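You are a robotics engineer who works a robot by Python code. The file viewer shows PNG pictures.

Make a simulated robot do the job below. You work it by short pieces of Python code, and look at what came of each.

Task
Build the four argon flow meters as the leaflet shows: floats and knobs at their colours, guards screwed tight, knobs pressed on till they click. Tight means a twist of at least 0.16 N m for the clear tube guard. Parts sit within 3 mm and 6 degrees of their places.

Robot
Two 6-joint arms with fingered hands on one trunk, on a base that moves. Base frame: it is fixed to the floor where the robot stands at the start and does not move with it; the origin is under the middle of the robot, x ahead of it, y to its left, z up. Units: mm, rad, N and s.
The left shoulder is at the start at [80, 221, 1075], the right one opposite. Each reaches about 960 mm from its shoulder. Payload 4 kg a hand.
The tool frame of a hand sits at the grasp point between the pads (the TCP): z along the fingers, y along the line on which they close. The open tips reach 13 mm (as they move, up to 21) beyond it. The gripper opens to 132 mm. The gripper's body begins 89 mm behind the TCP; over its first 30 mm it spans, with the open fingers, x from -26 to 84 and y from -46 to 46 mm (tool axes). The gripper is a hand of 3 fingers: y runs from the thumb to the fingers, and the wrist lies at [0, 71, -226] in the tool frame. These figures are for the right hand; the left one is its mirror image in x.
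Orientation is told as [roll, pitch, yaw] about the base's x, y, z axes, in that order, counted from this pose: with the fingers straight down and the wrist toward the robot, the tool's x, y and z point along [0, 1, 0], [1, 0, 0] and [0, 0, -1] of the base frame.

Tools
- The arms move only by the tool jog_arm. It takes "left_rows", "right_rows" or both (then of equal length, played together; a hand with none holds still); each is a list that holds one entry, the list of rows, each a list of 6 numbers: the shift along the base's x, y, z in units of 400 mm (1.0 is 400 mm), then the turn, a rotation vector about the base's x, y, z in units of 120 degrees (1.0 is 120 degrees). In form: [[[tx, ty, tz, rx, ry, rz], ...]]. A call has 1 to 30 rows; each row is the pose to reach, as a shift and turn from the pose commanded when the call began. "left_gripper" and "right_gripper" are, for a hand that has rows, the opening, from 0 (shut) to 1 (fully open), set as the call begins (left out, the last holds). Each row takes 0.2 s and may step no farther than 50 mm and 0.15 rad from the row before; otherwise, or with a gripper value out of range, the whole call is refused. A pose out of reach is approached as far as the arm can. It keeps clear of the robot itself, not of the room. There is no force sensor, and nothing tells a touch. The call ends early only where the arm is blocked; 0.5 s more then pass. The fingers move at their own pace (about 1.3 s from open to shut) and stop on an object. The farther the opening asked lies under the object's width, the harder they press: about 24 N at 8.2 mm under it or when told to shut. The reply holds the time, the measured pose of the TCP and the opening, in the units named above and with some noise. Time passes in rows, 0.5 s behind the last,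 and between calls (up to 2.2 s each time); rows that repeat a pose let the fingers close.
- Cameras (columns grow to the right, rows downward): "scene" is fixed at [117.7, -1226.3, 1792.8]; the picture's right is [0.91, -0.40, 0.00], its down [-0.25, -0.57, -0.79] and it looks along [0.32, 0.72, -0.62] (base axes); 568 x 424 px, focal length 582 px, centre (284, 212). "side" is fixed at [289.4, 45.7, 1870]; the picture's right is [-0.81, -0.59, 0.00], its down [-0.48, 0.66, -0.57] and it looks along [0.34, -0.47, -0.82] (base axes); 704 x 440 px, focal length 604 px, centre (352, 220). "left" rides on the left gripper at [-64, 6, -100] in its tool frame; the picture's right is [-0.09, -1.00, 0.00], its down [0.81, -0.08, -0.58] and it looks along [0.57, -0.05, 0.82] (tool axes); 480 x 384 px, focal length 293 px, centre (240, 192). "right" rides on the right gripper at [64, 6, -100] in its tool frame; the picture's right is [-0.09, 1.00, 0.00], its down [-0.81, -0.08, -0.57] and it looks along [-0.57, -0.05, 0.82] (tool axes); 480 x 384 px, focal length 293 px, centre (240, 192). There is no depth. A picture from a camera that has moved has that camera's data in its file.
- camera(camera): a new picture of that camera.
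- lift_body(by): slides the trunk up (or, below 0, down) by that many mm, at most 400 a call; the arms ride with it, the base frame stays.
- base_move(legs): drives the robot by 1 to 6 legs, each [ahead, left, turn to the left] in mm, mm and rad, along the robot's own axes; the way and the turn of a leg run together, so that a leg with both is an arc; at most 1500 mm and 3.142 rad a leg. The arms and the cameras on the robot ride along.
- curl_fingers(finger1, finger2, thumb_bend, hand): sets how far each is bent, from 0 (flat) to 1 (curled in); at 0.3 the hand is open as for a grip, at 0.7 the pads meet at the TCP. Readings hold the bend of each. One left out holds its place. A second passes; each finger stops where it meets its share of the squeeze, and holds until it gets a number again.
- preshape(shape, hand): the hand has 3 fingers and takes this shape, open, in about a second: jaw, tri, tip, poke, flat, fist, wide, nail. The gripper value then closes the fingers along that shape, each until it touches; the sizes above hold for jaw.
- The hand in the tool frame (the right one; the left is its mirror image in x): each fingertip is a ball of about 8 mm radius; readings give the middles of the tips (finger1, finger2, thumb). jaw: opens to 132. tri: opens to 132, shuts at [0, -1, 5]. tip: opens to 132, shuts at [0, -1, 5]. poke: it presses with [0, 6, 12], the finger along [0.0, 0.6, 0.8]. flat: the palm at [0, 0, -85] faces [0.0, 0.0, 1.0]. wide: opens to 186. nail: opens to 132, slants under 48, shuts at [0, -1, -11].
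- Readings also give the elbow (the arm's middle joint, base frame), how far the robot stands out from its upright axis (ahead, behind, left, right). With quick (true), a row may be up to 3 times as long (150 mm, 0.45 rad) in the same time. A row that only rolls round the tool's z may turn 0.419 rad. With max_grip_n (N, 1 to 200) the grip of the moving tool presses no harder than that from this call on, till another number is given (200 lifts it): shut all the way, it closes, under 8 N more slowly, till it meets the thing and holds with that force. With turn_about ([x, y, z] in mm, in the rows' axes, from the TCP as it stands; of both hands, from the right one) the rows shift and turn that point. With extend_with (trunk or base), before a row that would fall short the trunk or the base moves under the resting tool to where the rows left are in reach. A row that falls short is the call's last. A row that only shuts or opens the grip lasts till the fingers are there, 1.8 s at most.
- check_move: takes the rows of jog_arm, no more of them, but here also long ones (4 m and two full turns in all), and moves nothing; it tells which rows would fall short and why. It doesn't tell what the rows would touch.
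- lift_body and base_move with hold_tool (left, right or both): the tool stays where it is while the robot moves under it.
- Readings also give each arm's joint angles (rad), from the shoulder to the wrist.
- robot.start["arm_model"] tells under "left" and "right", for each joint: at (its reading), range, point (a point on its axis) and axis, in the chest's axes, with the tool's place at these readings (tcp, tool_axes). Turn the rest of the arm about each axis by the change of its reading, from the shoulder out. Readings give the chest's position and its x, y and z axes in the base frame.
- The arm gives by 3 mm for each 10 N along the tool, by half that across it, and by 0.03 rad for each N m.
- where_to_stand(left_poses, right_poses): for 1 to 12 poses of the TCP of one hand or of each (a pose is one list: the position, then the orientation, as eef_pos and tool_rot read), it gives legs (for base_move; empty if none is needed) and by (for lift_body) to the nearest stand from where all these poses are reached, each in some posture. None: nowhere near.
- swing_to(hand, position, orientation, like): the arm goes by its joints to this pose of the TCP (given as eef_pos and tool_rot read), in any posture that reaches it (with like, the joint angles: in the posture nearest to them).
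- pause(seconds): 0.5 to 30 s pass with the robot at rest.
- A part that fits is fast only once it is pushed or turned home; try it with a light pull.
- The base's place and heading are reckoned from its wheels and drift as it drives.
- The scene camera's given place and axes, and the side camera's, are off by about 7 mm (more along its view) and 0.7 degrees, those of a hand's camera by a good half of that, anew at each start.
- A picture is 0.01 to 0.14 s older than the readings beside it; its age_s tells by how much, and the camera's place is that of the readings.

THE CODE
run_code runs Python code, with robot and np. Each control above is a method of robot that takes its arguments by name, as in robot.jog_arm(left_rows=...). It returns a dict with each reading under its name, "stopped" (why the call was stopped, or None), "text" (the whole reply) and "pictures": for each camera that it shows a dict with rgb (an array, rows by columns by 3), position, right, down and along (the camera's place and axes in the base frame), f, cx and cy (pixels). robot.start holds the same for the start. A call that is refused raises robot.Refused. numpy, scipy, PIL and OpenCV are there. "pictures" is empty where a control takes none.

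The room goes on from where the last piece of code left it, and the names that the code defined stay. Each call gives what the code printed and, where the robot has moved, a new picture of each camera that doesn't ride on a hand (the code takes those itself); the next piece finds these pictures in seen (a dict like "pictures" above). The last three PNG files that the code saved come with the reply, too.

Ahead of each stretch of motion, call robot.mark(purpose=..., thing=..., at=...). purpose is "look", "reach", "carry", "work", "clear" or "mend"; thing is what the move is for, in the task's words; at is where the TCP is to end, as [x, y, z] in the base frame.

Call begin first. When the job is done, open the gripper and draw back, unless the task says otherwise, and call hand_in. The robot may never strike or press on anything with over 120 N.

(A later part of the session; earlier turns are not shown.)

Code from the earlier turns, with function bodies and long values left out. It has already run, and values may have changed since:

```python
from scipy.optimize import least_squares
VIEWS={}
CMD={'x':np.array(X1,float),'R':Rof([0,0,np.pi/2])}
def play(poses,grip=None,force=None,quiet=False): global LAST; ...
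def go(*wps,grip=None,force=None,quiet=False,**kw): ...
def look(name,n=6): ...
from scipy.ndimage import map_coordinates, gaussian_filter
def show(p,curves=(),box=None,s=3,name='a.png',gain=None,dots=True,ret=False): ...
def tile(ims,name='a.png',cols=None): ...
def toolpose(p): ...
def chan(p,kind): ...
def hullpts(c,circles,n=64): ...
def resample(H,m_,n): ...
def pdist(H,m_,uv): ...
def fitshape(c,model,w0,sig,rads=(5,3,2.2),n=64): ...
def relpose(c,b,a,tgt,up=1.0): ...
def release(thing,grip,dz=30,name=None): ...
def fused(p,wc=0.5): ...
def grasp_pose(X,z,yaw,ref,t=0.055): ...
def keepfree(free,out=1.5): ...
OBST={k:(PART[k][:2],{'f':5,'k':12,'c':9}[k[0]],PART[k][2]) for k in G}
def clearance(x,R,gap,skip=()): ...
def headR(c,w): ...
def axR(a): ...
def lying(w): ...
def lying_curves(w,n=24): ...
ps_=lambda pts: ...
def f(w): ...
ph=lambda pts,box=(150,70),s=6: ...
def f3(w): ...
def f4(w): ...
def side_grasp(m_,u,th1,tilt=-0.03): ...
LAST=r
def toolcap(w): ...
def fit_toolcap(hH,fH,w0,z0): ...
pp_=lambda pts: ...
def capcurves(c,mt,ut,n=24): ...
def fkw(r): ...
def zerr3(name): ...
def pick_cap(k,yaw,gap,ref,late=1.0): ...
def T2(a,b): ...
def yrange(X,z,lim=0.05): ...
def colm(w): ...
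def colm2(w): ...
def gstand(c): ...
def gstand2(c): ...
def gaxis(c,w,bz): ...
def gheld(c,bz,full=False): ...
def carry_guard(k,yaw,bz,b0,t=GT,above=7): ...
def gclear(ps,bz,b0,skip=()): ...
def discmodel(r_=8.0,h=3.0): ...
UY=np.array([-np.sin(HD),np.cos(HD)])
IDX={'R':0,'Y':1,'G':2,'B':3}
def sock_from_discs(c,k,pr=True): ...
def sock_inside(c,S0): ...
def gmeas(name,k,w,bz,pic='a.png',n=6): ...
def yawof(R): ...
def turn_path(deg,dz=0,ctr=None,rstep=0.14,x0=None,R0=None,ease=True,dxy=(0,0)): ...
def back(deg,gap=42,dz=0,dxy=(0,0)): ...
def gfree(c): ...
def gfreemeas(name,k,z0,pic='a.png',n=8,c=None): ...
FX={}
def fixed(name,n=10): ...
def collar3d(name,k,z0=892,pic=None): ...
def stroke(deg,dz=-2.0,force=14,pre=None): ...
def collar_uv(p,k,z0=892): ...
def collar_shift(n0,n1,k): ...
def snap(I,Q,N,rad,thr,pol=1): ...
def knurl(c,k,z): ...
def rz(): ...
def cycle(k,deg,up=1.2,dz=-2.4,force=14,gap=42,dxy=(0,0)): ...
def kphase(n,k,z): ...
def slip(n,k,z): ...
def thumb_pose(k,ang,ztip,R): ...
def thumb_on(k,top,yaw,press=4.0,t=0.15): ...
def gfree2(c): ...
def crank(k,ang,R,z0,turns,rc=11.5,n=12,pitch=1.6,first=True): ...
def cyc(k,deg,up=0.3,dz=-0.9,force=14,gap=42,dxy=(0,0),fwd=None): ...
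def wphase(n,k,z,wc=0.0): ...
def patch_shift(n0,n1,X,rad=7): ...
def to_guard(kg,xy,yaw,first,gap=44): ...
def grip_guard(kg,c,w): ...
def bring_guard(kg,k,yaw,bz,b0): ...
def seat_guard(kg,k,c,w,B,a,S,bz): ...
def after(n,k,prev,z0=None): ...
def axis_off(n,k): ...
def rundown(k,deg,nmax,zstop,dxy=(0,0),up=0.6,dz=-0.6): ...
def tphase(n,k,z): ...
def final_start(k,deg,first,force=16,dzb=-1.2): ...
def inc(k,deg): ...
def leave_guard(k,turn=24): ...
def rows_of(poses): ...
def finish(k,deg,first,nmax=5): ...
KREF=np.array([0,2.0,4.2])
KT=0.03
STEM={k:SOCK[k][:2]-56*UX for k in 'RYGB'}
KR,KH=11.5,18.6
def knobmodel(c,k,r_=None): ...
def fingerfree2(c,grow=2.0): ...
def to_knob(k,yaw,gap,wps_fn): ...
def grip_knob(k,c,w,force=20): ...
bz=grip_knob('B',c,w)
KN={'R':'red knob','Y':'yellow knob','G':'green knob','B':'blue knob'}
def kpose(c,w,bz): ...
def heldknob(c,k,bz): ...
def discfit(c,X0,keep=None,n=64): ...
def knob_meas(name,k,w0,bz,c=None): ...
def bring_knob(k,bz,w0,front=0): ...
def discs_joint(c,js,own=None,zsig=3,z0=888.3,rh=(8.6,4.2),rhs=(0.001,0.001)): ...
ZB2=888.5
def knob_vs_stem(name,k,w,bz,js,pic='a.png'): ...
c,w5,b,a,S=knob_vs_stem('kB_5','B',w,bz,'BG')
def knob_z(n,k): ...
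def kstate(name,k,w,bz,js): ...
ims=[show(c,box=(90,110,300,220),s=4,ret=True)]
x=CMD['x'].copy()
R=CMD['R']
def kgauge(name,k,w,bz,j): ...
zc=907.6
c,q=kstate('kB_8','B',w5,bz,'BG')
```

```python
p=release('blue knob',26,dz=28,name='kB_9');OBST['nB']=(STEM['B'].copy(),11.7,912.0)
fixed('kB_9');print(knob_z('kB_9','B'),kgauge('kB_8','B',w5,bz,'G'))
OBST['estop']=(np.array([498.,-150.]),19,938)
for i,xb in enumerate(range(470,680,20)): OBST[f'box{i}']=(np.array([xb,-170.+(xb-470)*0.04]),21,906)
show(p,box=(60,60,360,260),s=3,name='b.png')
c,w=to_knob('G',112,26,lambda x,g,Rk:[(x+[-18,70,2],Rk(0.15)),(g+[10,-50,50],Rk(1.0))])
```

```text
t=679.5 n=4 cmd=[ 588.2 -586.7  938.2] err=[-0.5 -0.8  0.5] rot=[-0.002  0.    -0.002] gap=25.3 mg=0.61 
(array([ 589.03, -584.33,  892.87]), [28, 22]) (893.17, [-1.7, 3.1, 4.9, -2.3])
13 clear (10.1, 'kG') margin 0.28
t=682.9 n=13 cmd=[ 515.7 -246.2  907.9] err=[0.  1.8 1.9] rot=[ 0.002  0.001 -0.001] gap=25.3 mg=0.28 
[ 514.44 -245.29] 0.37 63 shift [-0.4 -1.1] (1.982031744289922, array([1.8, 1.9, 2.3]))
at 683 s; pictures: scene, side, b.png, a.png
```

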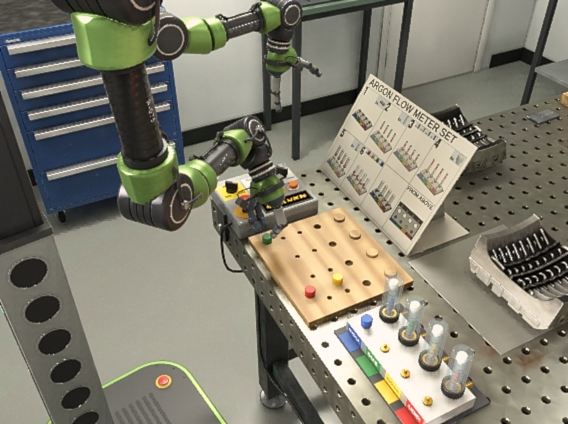

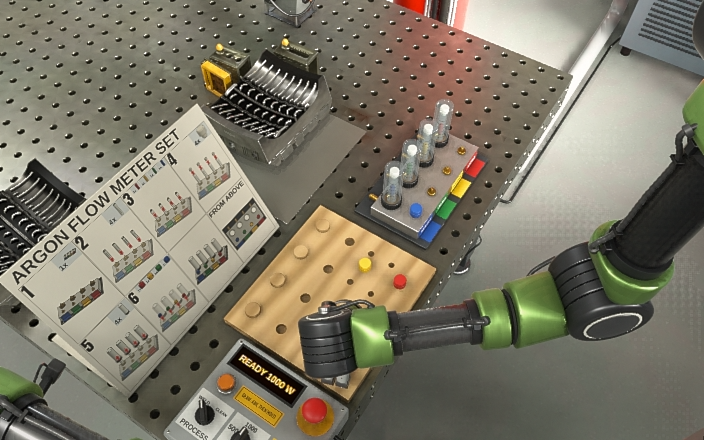

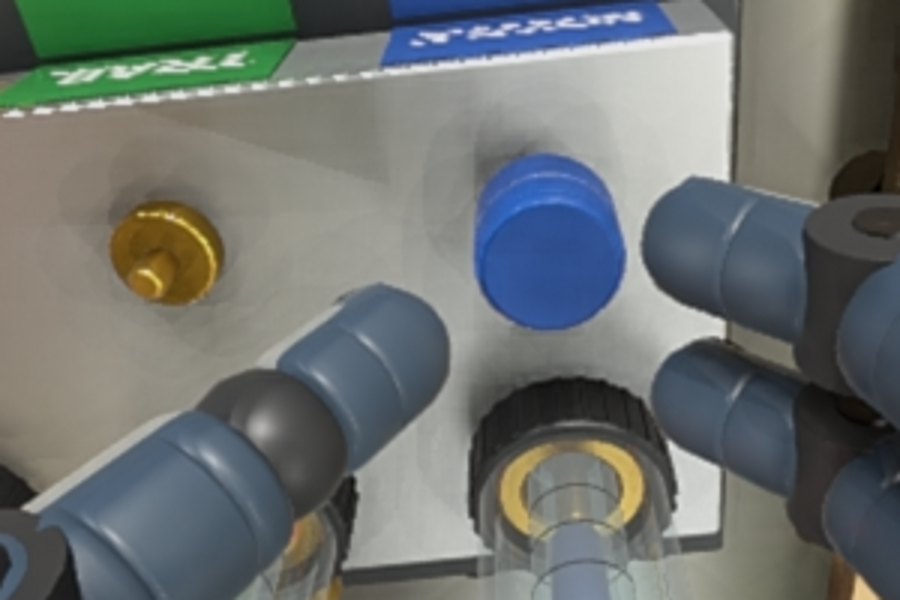

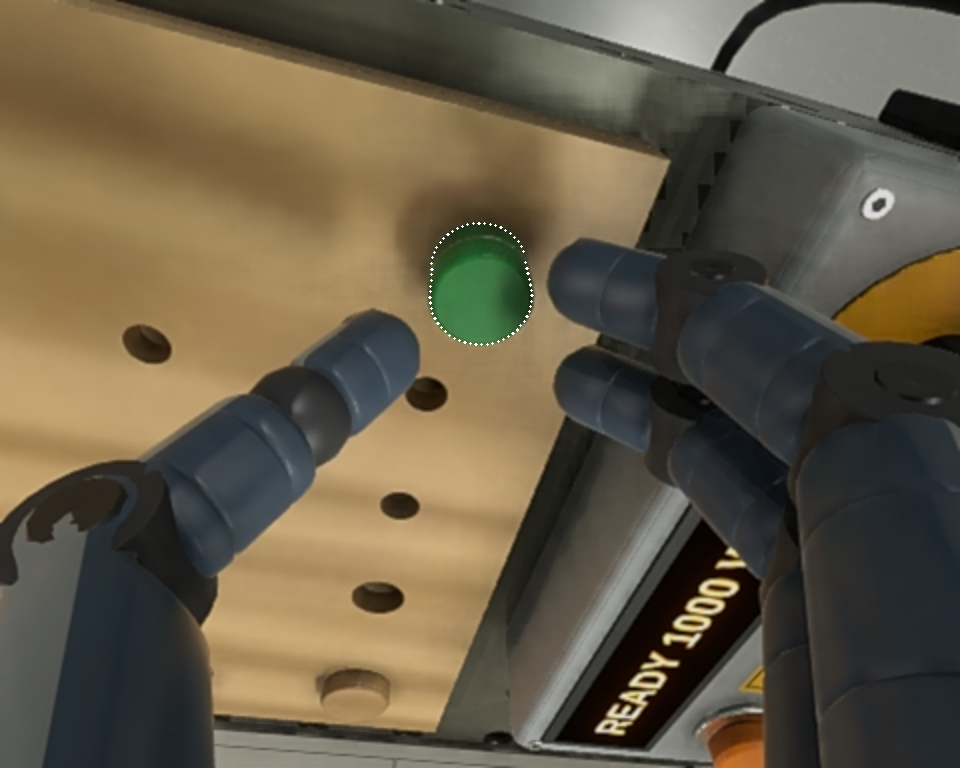

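```python
g,R=grasp_pose(w,880.7,112,KREF,KT);print(clearance(g,R,26,['kG']))
bz=grip_knob('G',c,w)
assert 12<LAST['right_finger_gap']<20
c,w,b,a,E=knob_meas('kG_2','G',[-1,3,3,0],bz,c=fused(VIEWS['kG_2'],0.25))
bring_knob('G',bz,w)
c,w,b,a,S=knob_vs_stem('kG_3','G',w,bz,'GY',pic='b.png')
```

```text
(7.4, 'box2')
t=684.3 n=3 cmd=[ 515.6 -248.   883.9] err=[-0.2 -0.1  0.2] rot=[ 0.002  0.001 -0.001] gap=25.3 mg=0.31 
in tool [-0.85  3.79  3.5 ] 0.28 52 (1.1548203487087296, array([1.7, 0.2, 1.6]))
t=685.0 n=1 cmd=[ 515.8 -246.1  883.9] err=[-0.1 -0.4 -0.2] rot=[-0.001  0.001  0.   ] gap=25.5 mg=0.35 
t=686.5 n=1 cmd=[ 515.8 -246.1  883.9] err=[ 0.  -0.3 -0.4] rot=[ 0.001 -0.001  0.   ] gap=16.8 mg=0.35 
[[11.5, 14.3, 4.9], [-12.1, 15.5, 4.8], [0.1, -16.4, 3.2]] (0.23030781233615016, array([ 0.9, -0.4,  0.2]))
bz 14.37
kG_2 knob [-1.15  3.23 10.08  0.27] 0.22 48 bottom [ 515.27 -244.65  869.89] axis [-0.025  0.066  0.998]
17 clear (19.8, 'tG') margin 0.23
t=691.1 n=17 cmd=[ 592.4 -653.4  950.7] err=[ 1.5  0.1 -0.6] rot=[ 0.004 -0.002 -0.   ] gap=16.8 mg=0.23 
[[11.5, 14.3, 4.9], [-12.1, 15.5, 4.8], [-0.6, -15.0, 2.2]]
kG_3 knob [-1.13  2.99  7.95 -1.88] 0.15 40 bottom [ 594.18 -651.49  935.88] axis [-0.023  0.046  0.999]
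   stem [ 5.9229e+02 -6.4975e+02  8.8876e+02  3.2000e-01] 143 0.12 b-stem [ 1.89 -1.74 33.22]
at 691 s; pictures: scene, side, a.png, b.png
```

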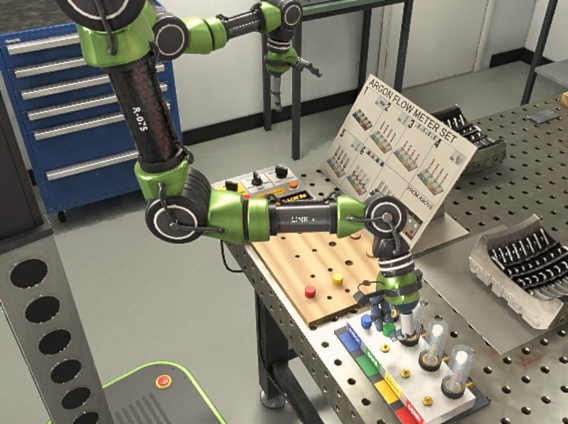

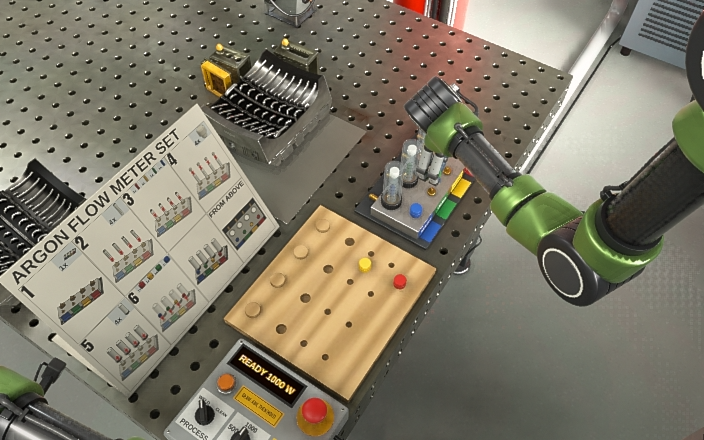

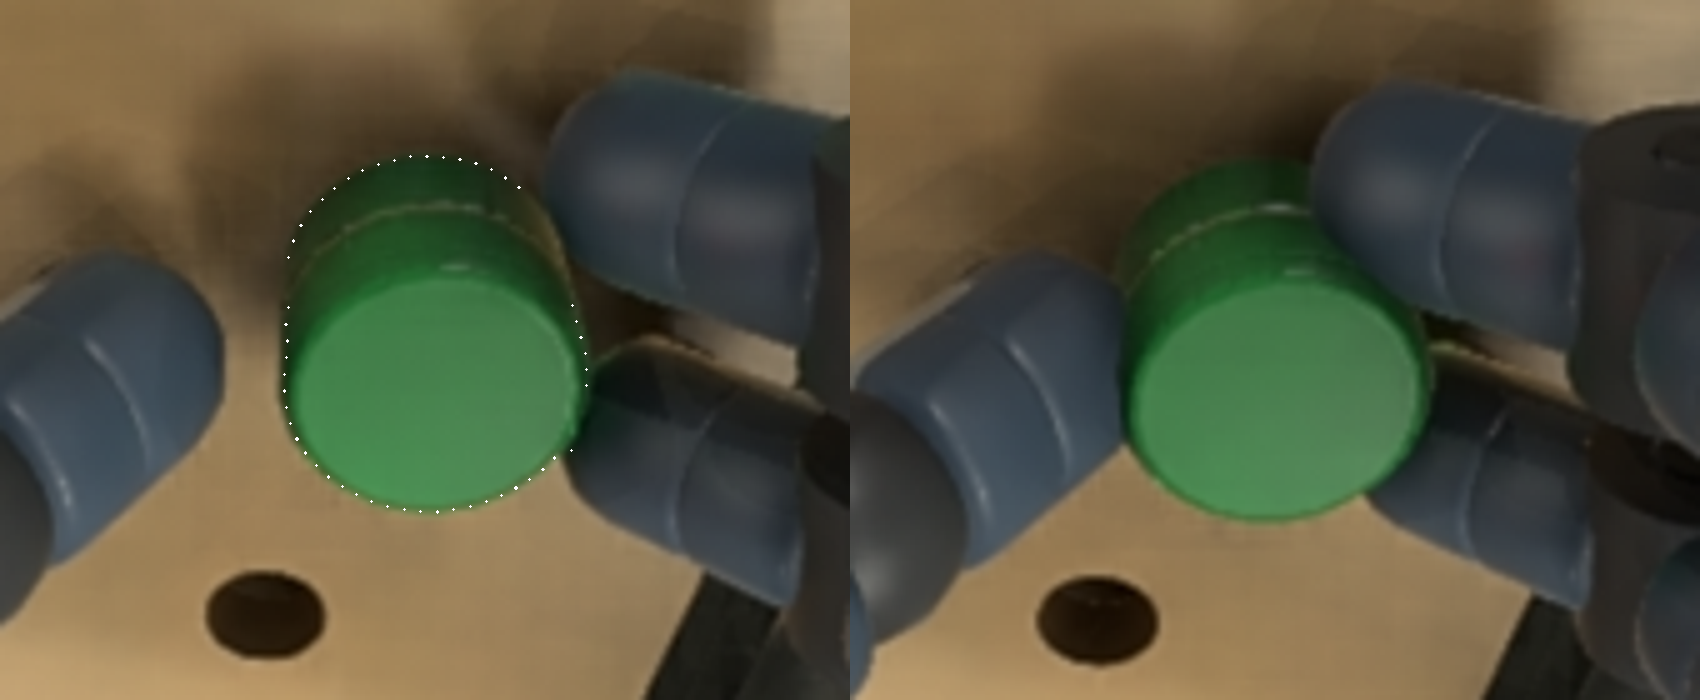

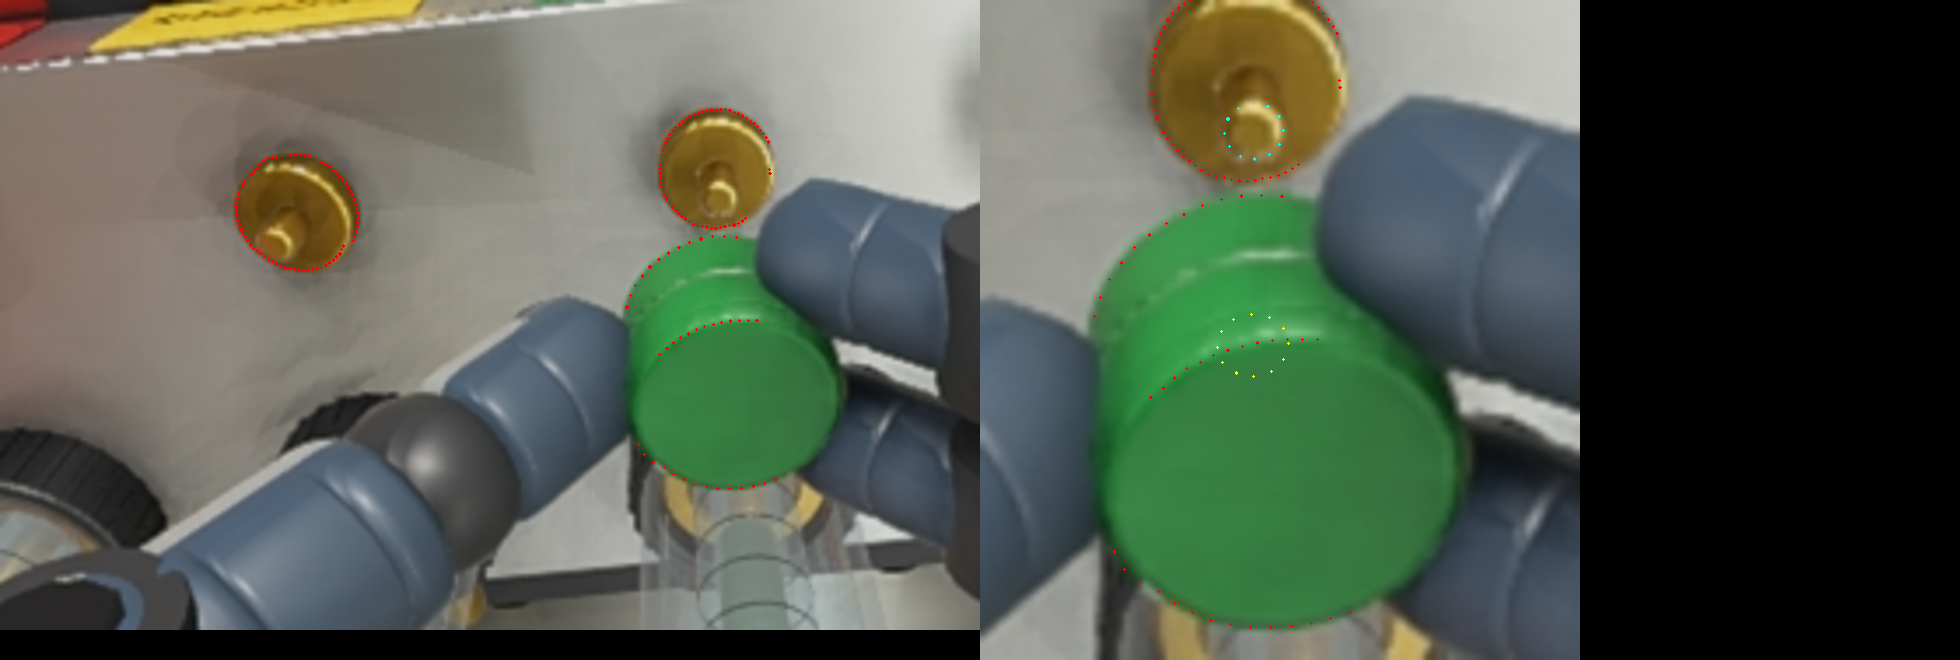

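```python
def to_hover(c,w,b,S,bz):
    a_=-headR(c,w-np.array([0,0,0.7,-1.5]))[:,2]
    go(relpose(c,b,a_,S+[0,0,2.6],up=0.85),step=14,rstep=0.04)
to_hover(c,w,b,S,bz)
c,w4,b,a,S=knob_vs_stem('kG_4','G',w,bz,'GY')
t_,d_,_=kpose(c,w,bz);print('with the earlier in-hand fit',(t_+KH*d_-S).round(2))
```

```text
t=692.2 n=3 cmd=[ 590.6 -652.1  920. ] err=[0.7 1.  0.1] rot=[ 0.003  0.002 -0.004] gap=16.8 mg=0.71 
kG_4 knob [-1.05  3.05  7.51 -0.01] 0.1 32 bottom [ 591.9  -649.16  905.56] axis [0.004 0.009 1.   ]
   stem [ 5.9231e+02 -6.4987e+02  8.8892e+02  1.5000e-01] 102 0.19 b-stem [-0.4   0.71  2.74]
with the earlier in-hand fit [0.03 0.59 2.74]
at 692 s; pictures: scene, side, a.png
```

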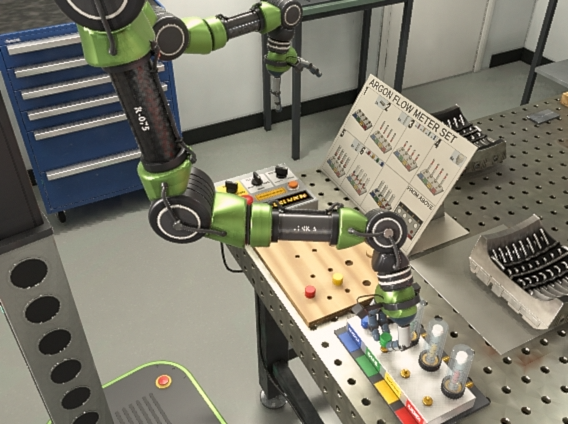

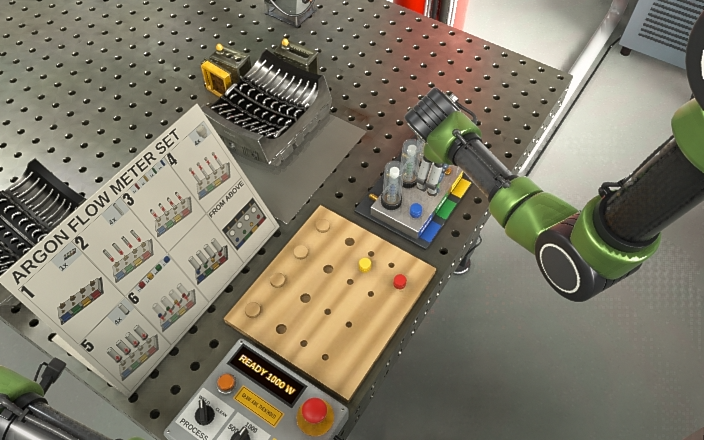

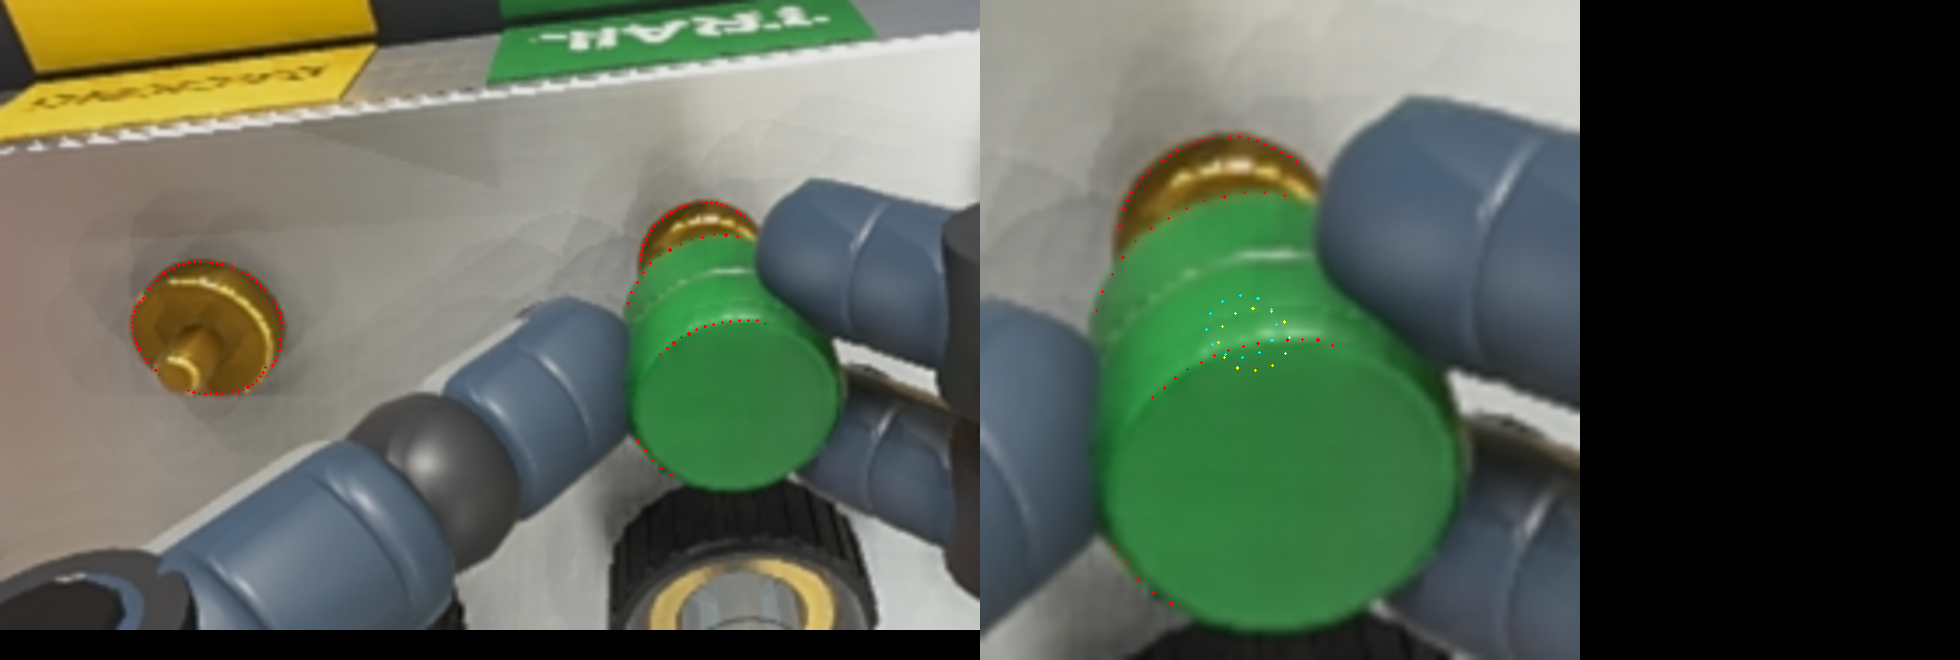

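```python
def put_knob(k,off,w,bz,j,js,gauge=kgauge):
    x=CMD['x']+np.r_[-np.array(off[:2]),0];R=CMD['R'];h_=off[2];n='k'+k
    r=play([(x+[0,0,dz],R) for dz in(-0.3*h_,-0.75*h_,-h_-1.8,-h_-4.3)]);ze=zerr3('tmp');print(ze,r['right_fingertips'])
    c,w5,b,a,S=knob_vs_stem(n+'_5',k,w,bz,js)
    if np.mean(ze[1]-[0,0,1.5])>1.7: print('on the stem top');return False
    zc=892.3+bz;robot.mark(purpose='work',thing=KN[k],at=[float(x[0]),float(x[1]),float(zc)])
    play([(np.r_[x[:2],z_],R) for z_ in(zc+1.2,zc-2.5,zc-5.5,zc-7.3)]);c1,q=kstate(n+'_7',k,w5,bz,js);g1=gauge(n+'_7',k,w5,bz,j);print(g1)
    zc=0.5*(zc+np.mean([toolpose(VIEWS[n+'_7'])[0][2],LAST['right_eef_pos'][2]])+0.3)
    play([(np.r_[x[:2],z_],R) for z_ in(zc-2.2,zc+1.2,zc+2.8)]);c2,q=kstate(n+'_8',k,w5,bz,js);g2=gauge(n+'_8',k,w5,bz,j);print(g2,'rise',round(g2[0]-g1[0],2))
    tile([show(c_,box=(60,100,300,220),s=3.8,ret=True) for c_ in(c1,c2)],'b.png');return True
ok=put_knob('G',[-0.35,0.65,2.74],w,bz,'Y','GY')
```

```text
t=693.3 n=4 cmd=[ 591.  -652.8  912.9] err=[ 1.2  0.5 -0.4] rot=[ 0.004 -0.    -0.003] gap=16.1 mg=0.76 
(0.7330257483667992, array([ 1. , -0.4,  1.7])) [[11.4, 12.8, 4.4], [-12.0, 14.8, 5.0], [0.4, -15.9, 3.0]]
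kG_5 knob [-1.02  2.41  5.95 -1.23] 0.17 33 bottom [ 592.15 -650.54  898.85] axis [-0.009 -0.008  1.   ]
   stem [ 5.9209e+02 -6.4974e+02  8.8826e+02  3.5000e-01] 85 0.2 b-stem [ 0.06 -0.8  -3.31]
t=694.4 n=4 cmd=[ 591.  -652.8  899.4] err=[0.5 0.4 5.3] rot=[ 0.001 -0.004 -0.   ] gap=16.2 mg=0.78 
kG_7 cmd z 899.4 hand z [906.6 904.7 904.6] press N~ 20 knob in hand [-0.14  2.78  6.68 -2.51 11.79] bottom z 893.5 [[11.0, 13.0, 4.0], [-12.0, 15.0, 5.0], [0.0, -16.0, 3.0]]
(892.56, [-1.6, 2.5, 6.9, -1.3])
t=695.2 n=3 cmd=[ 591.  -652.8  909.1] err=[ 0.3 -0.1 -2.4] rot=[ 0.004 -0.    -0.002] gap=15.5 mg=0.78 
kG_8 cmd z 909.1 hand z [907.  906.7 907. ] press N~ -7 knob in hand [-0.14  2.44  6.69 -2.73 13.08] bottom z 893.82 [[11.0, 13.0, 4.0], [-12.0, 15.0, 5.0], [0.0, -16.0, 3.0]]
(892.73, [-0.9, 2.3, 7.0, -2.4]) rise 0.17
at 695 s; pictures: scene, side, a.png, b.png
```

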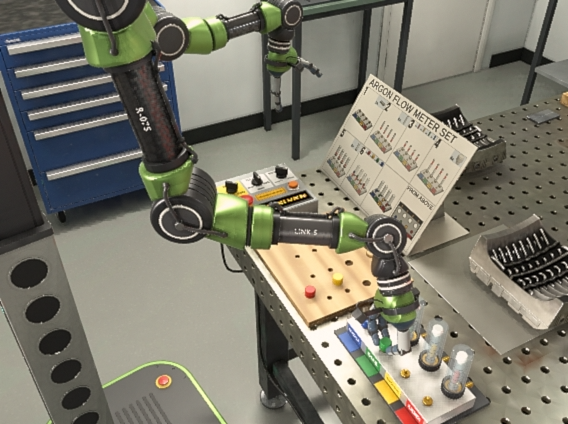

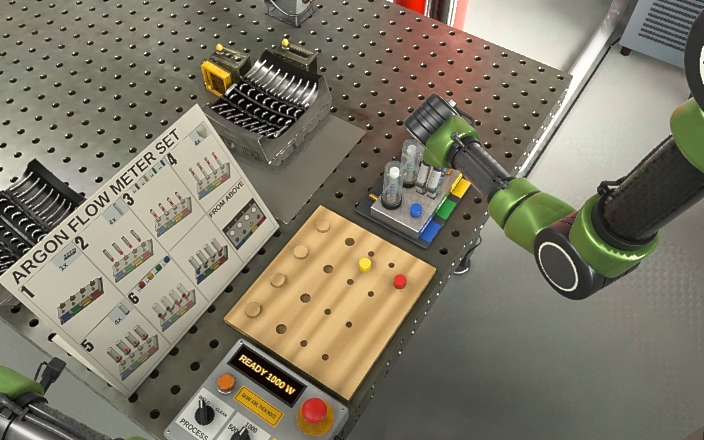

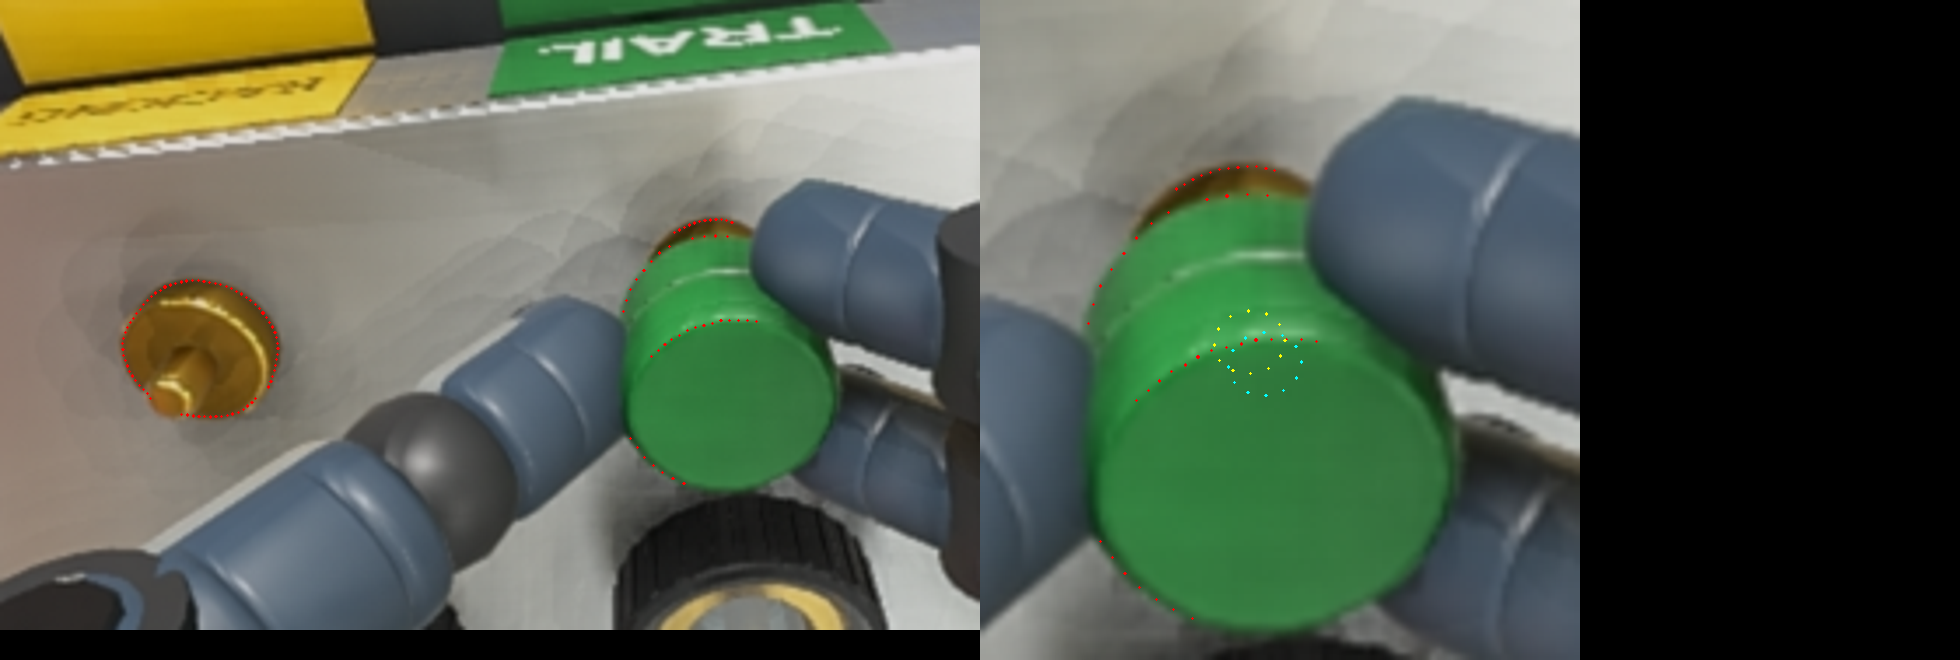

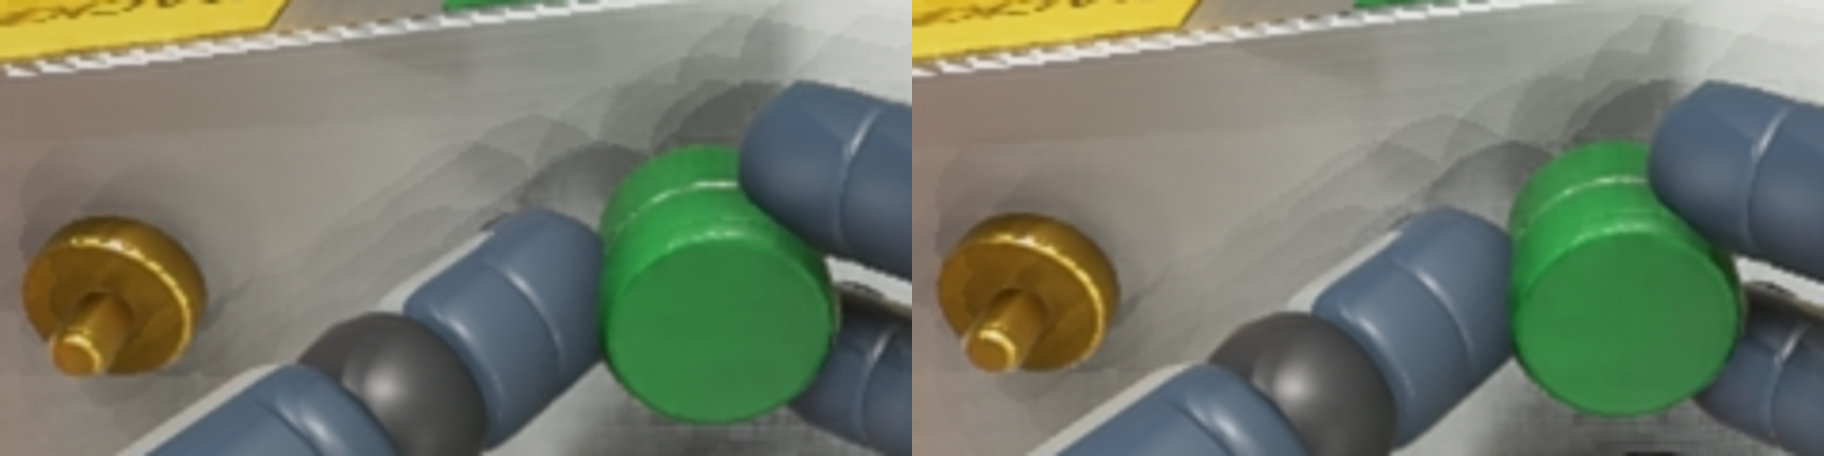

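```python
p=release('green knob',26,dz=28,name='kG_9');OBST['nG']=(STEM['G'].copy(),11.7,912.0)
fixed('kG_9');print(knob_z('kG_9','G'))
show(p,box=(60,60,360,260),s=3,name='b.png')
c,w=to_knob('Y',94,26,lambda x,g,Rk:[(np.array([588,-560,x[2]+1]),Rk(0.3)),(g+[-4,-40,46],Rk(0.9))])
```

```text
t=697.2 n=4 cmd=[ 591.  -652.8  937.1] err=[-0.5  0.5 -1.8] rot=[ 0.004 -0.    -0.002] gap=25.4 mg=0.71 
(array([ 593.15, -651.93,  891.14]), [26, 14])
8 clear (10.1, 'kY') margin 0.45
t=699.3 n=8 cmd=[ 605.5 -437.2  907.9] err=[ 0.5  1.  -0.5] rot=[ 0.001  0.001 -0.005] gap=25.4 mg=0.45 
[ 605.03 -434.98] 0.23 63 shift [-0.3  0.1] (-0.533761359542685, array([-0.8, -0.5, -0.3]))
at 699 s; pictures: scene, side, b.png, a.png
```

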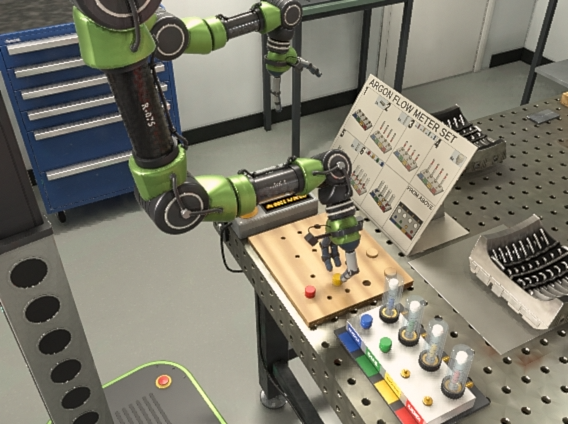

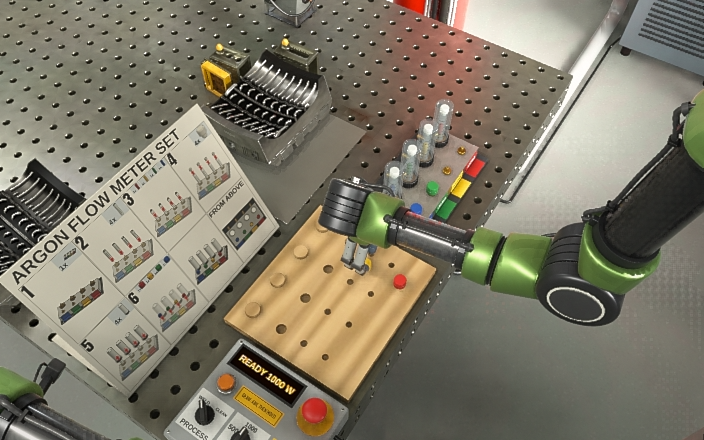

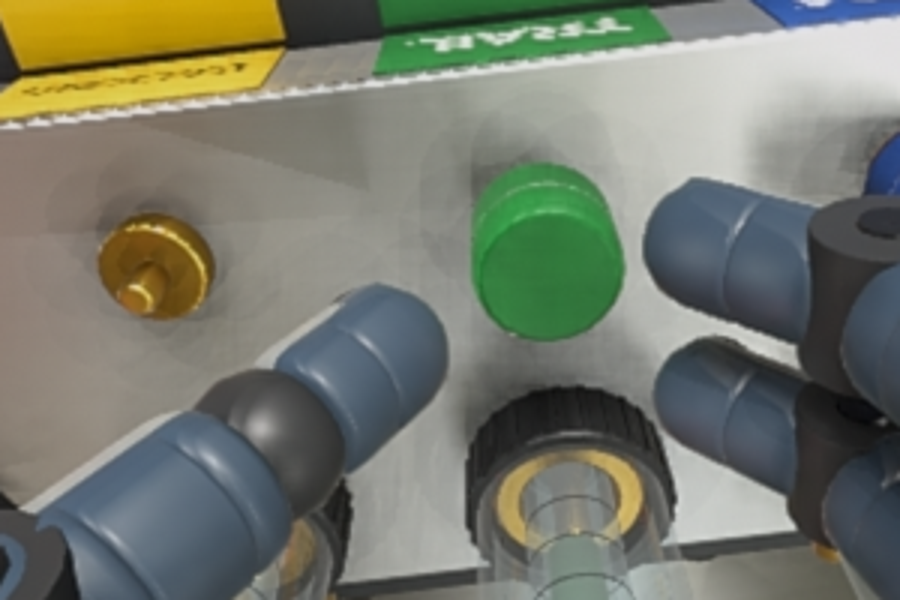

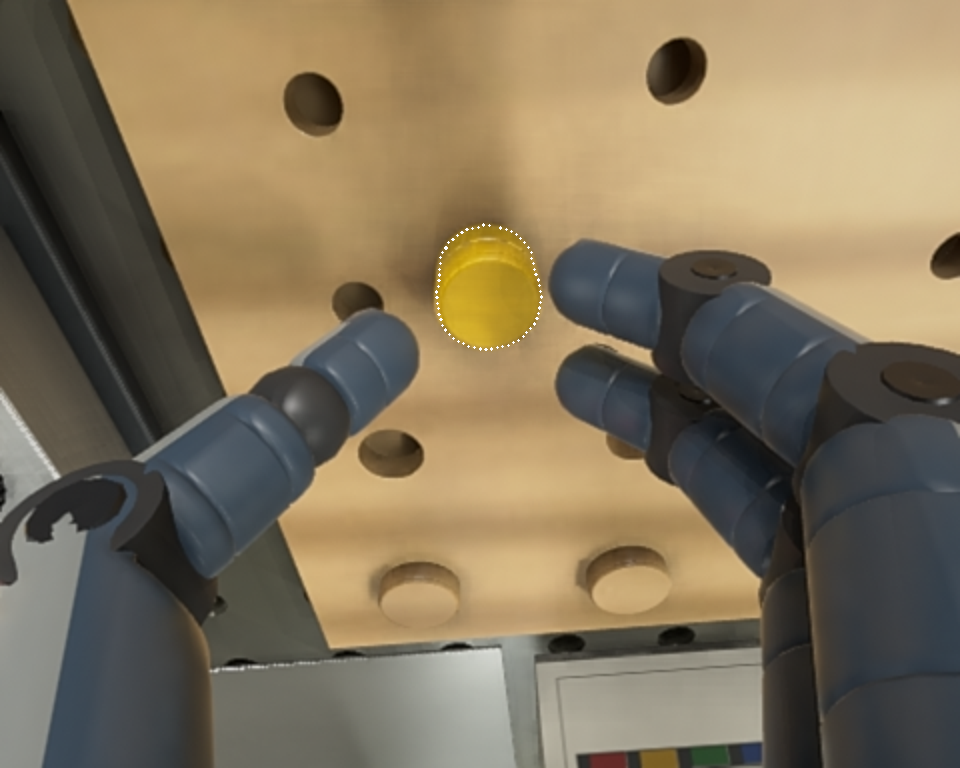

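```python
bz=grip_knob('Y',c,w)
assert 12<LAST['right_finger_gap']<20
c,w,b,a,E=knob_meas('kY_2','Y',[-1,3,3,0],bz,c=fused(VIEWS['kY_2'],0.25))
KT=0.05;bring_knob('Y',bz,w);KT=0.03
c,w,b,a,S=knob_vs_stem('kY_3','Y',w,bz,'YR',pic='b.png')
```

```text
t=700.5 n=3 cmd=[ 605.2 -437.4  885.2] err=[-0.1  1.2  0.1] rot=[ 0.002  0.    -0.003] gap=25.4 mg=0.48 
in tool [0.09 1.25 4.1 ] 0.19 62 (0.2053432305028764, array([-0.6,  0.1,  1.1]))
t=701.7 n=1 cmd=[ 605.2 -437.4  885.2] err=[-0.2  1.1  0.1] rot=[ 0.002  0.    -0.003] gap=16.9 mg=0.51 
[[11.2, 16.0, 4.9], [-11.8, 16.1, 5.7], [-0.2, -15.1, 2.8]] (0.1706609547553247, array([-0.7,  0.1,  1.1]))
bz 15.21
kY_2 knob [-0.07  3.42  6.85 -1.36] 0.17 45 bottom [ 604.87 -434.13  869.87] axis [-0.016  0.037  0.999]
13 clear (18.3, 'tB') margin 0.43
t=705.0 n=13 cmd=[ 596.8 -719.8  951.4] err=[0.5 0.1 0.6] rot=[ 0.006 -0.002 -0.002] gap=16.0 mg=0.43 
[[12.5, 14.9, 3.4], [-11.8, 15.7, 4.8], [0.1, -15.6, 4.0]]
kY_3 knob [ 0.01  2.78  5.52 -0.4 ] 0.17 41 bottom [ 597.03 -717.32  936.79] axis [-0.006  0.001  1.   ]
   stem [ 5.9577e+02 -7.1584e+02  8.8799e+02  2.8000e-01] 149 0.15 b-stem [ 1.26 -1.47 34.9 ]
at 705 s; pictures: scene, side, a.png, b.png
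```

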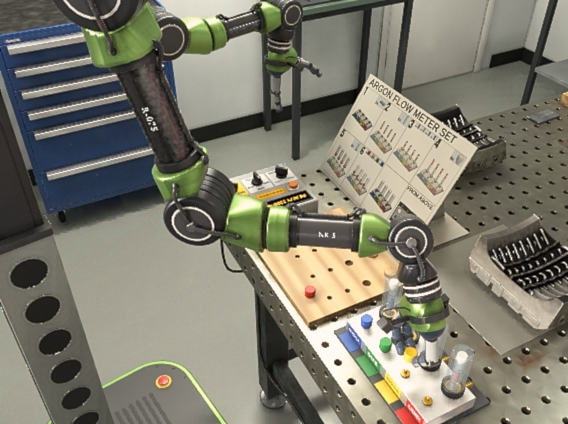

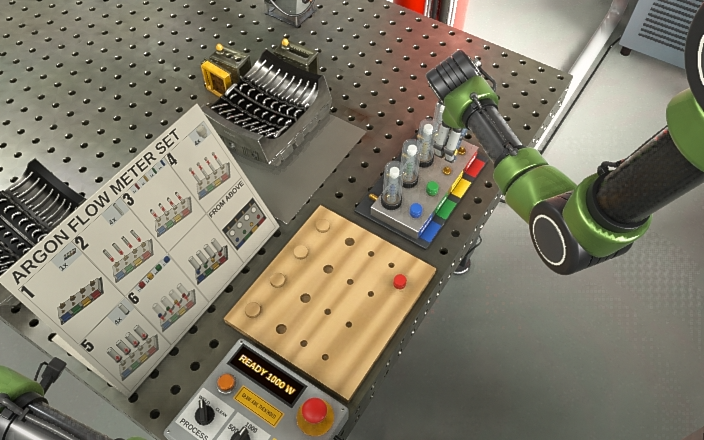

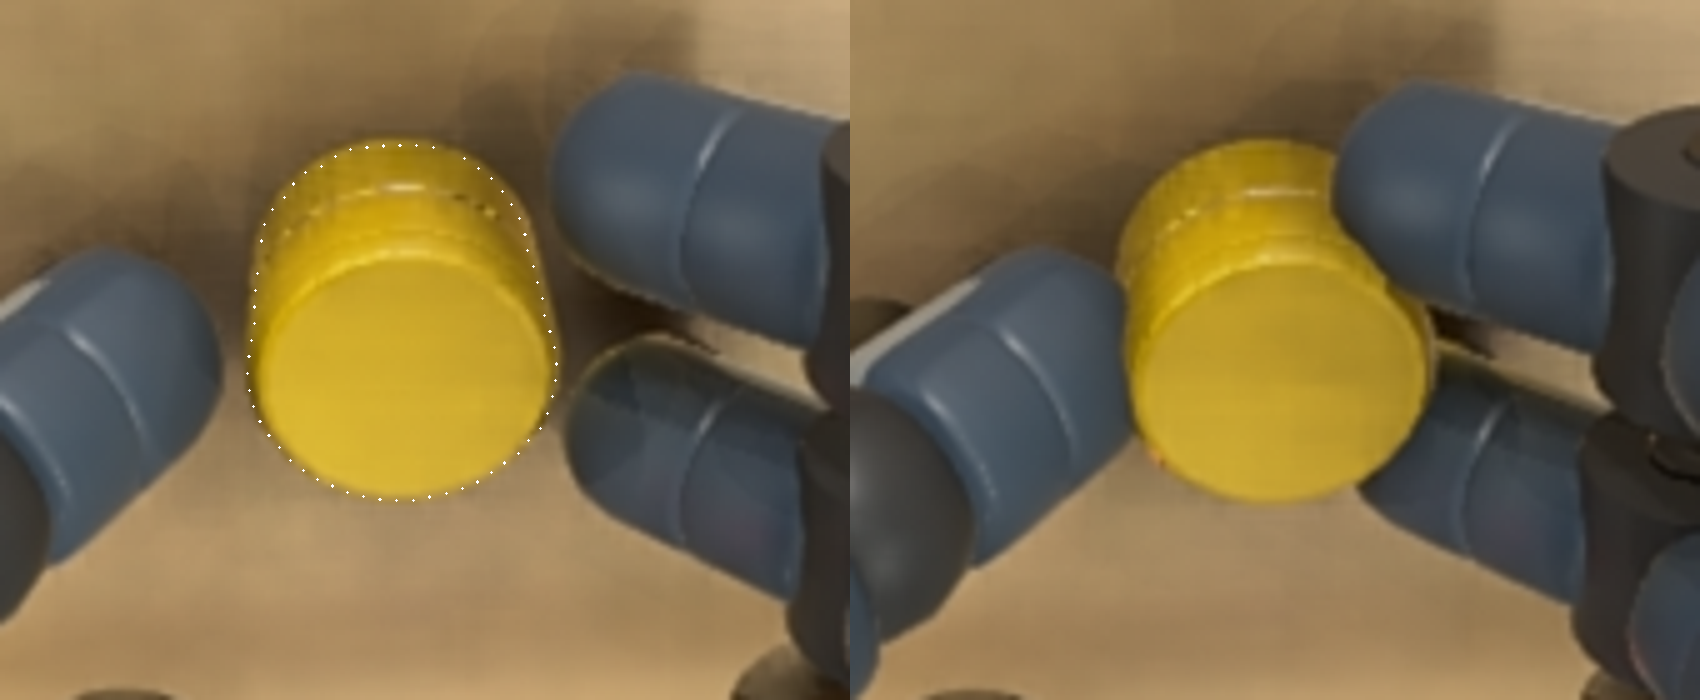

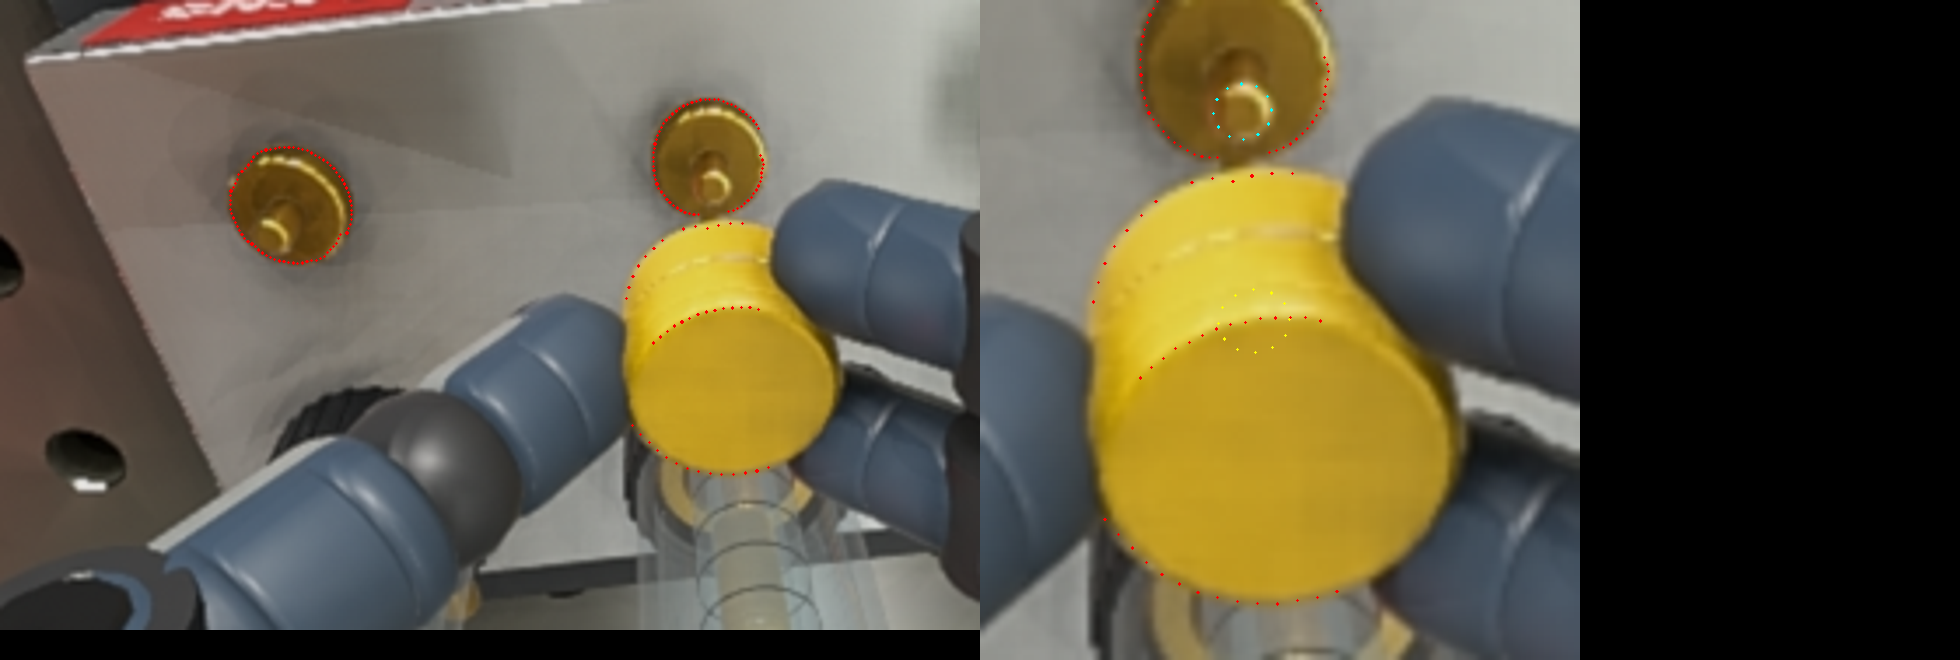

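```python
go(relpose(c,b,a,S+[0,0,2.8],up=0.0),step=14,rstep=0.04)
c,w4,b,a,S=knob_vs_stem('kY_4','Y',w,bz,'YR')
t_,d_,_=kpose(c,w,bz);print('with the earlier in-hand fit',(t_+KH*d_-S).round(2))
```

```text
t=706.1 n=3 cmd=[ 595.6 -718.4  919.3] err=[ 1.3 -0.4 -0.8] rot=[ 0.004 -0.003 -0.002] gap=16.0 mg=0.79 
kY_4 knob [0.01 2.8  6.42 0.27] 0.1 26 bottom [ 595.69 -716.22  903.92] axis [-0.     0.011  1.   ]
   stem [ 5.9652e+02 -7.1613e+02  8.8870e+02  1.7000e-01] 97 0.17 b-stem [-0.83 -0.09  1.33]
with the earlier in-hand fit [-0.71  0.06  1.32]
at 706 s; pictures: scene, side, a.png
```

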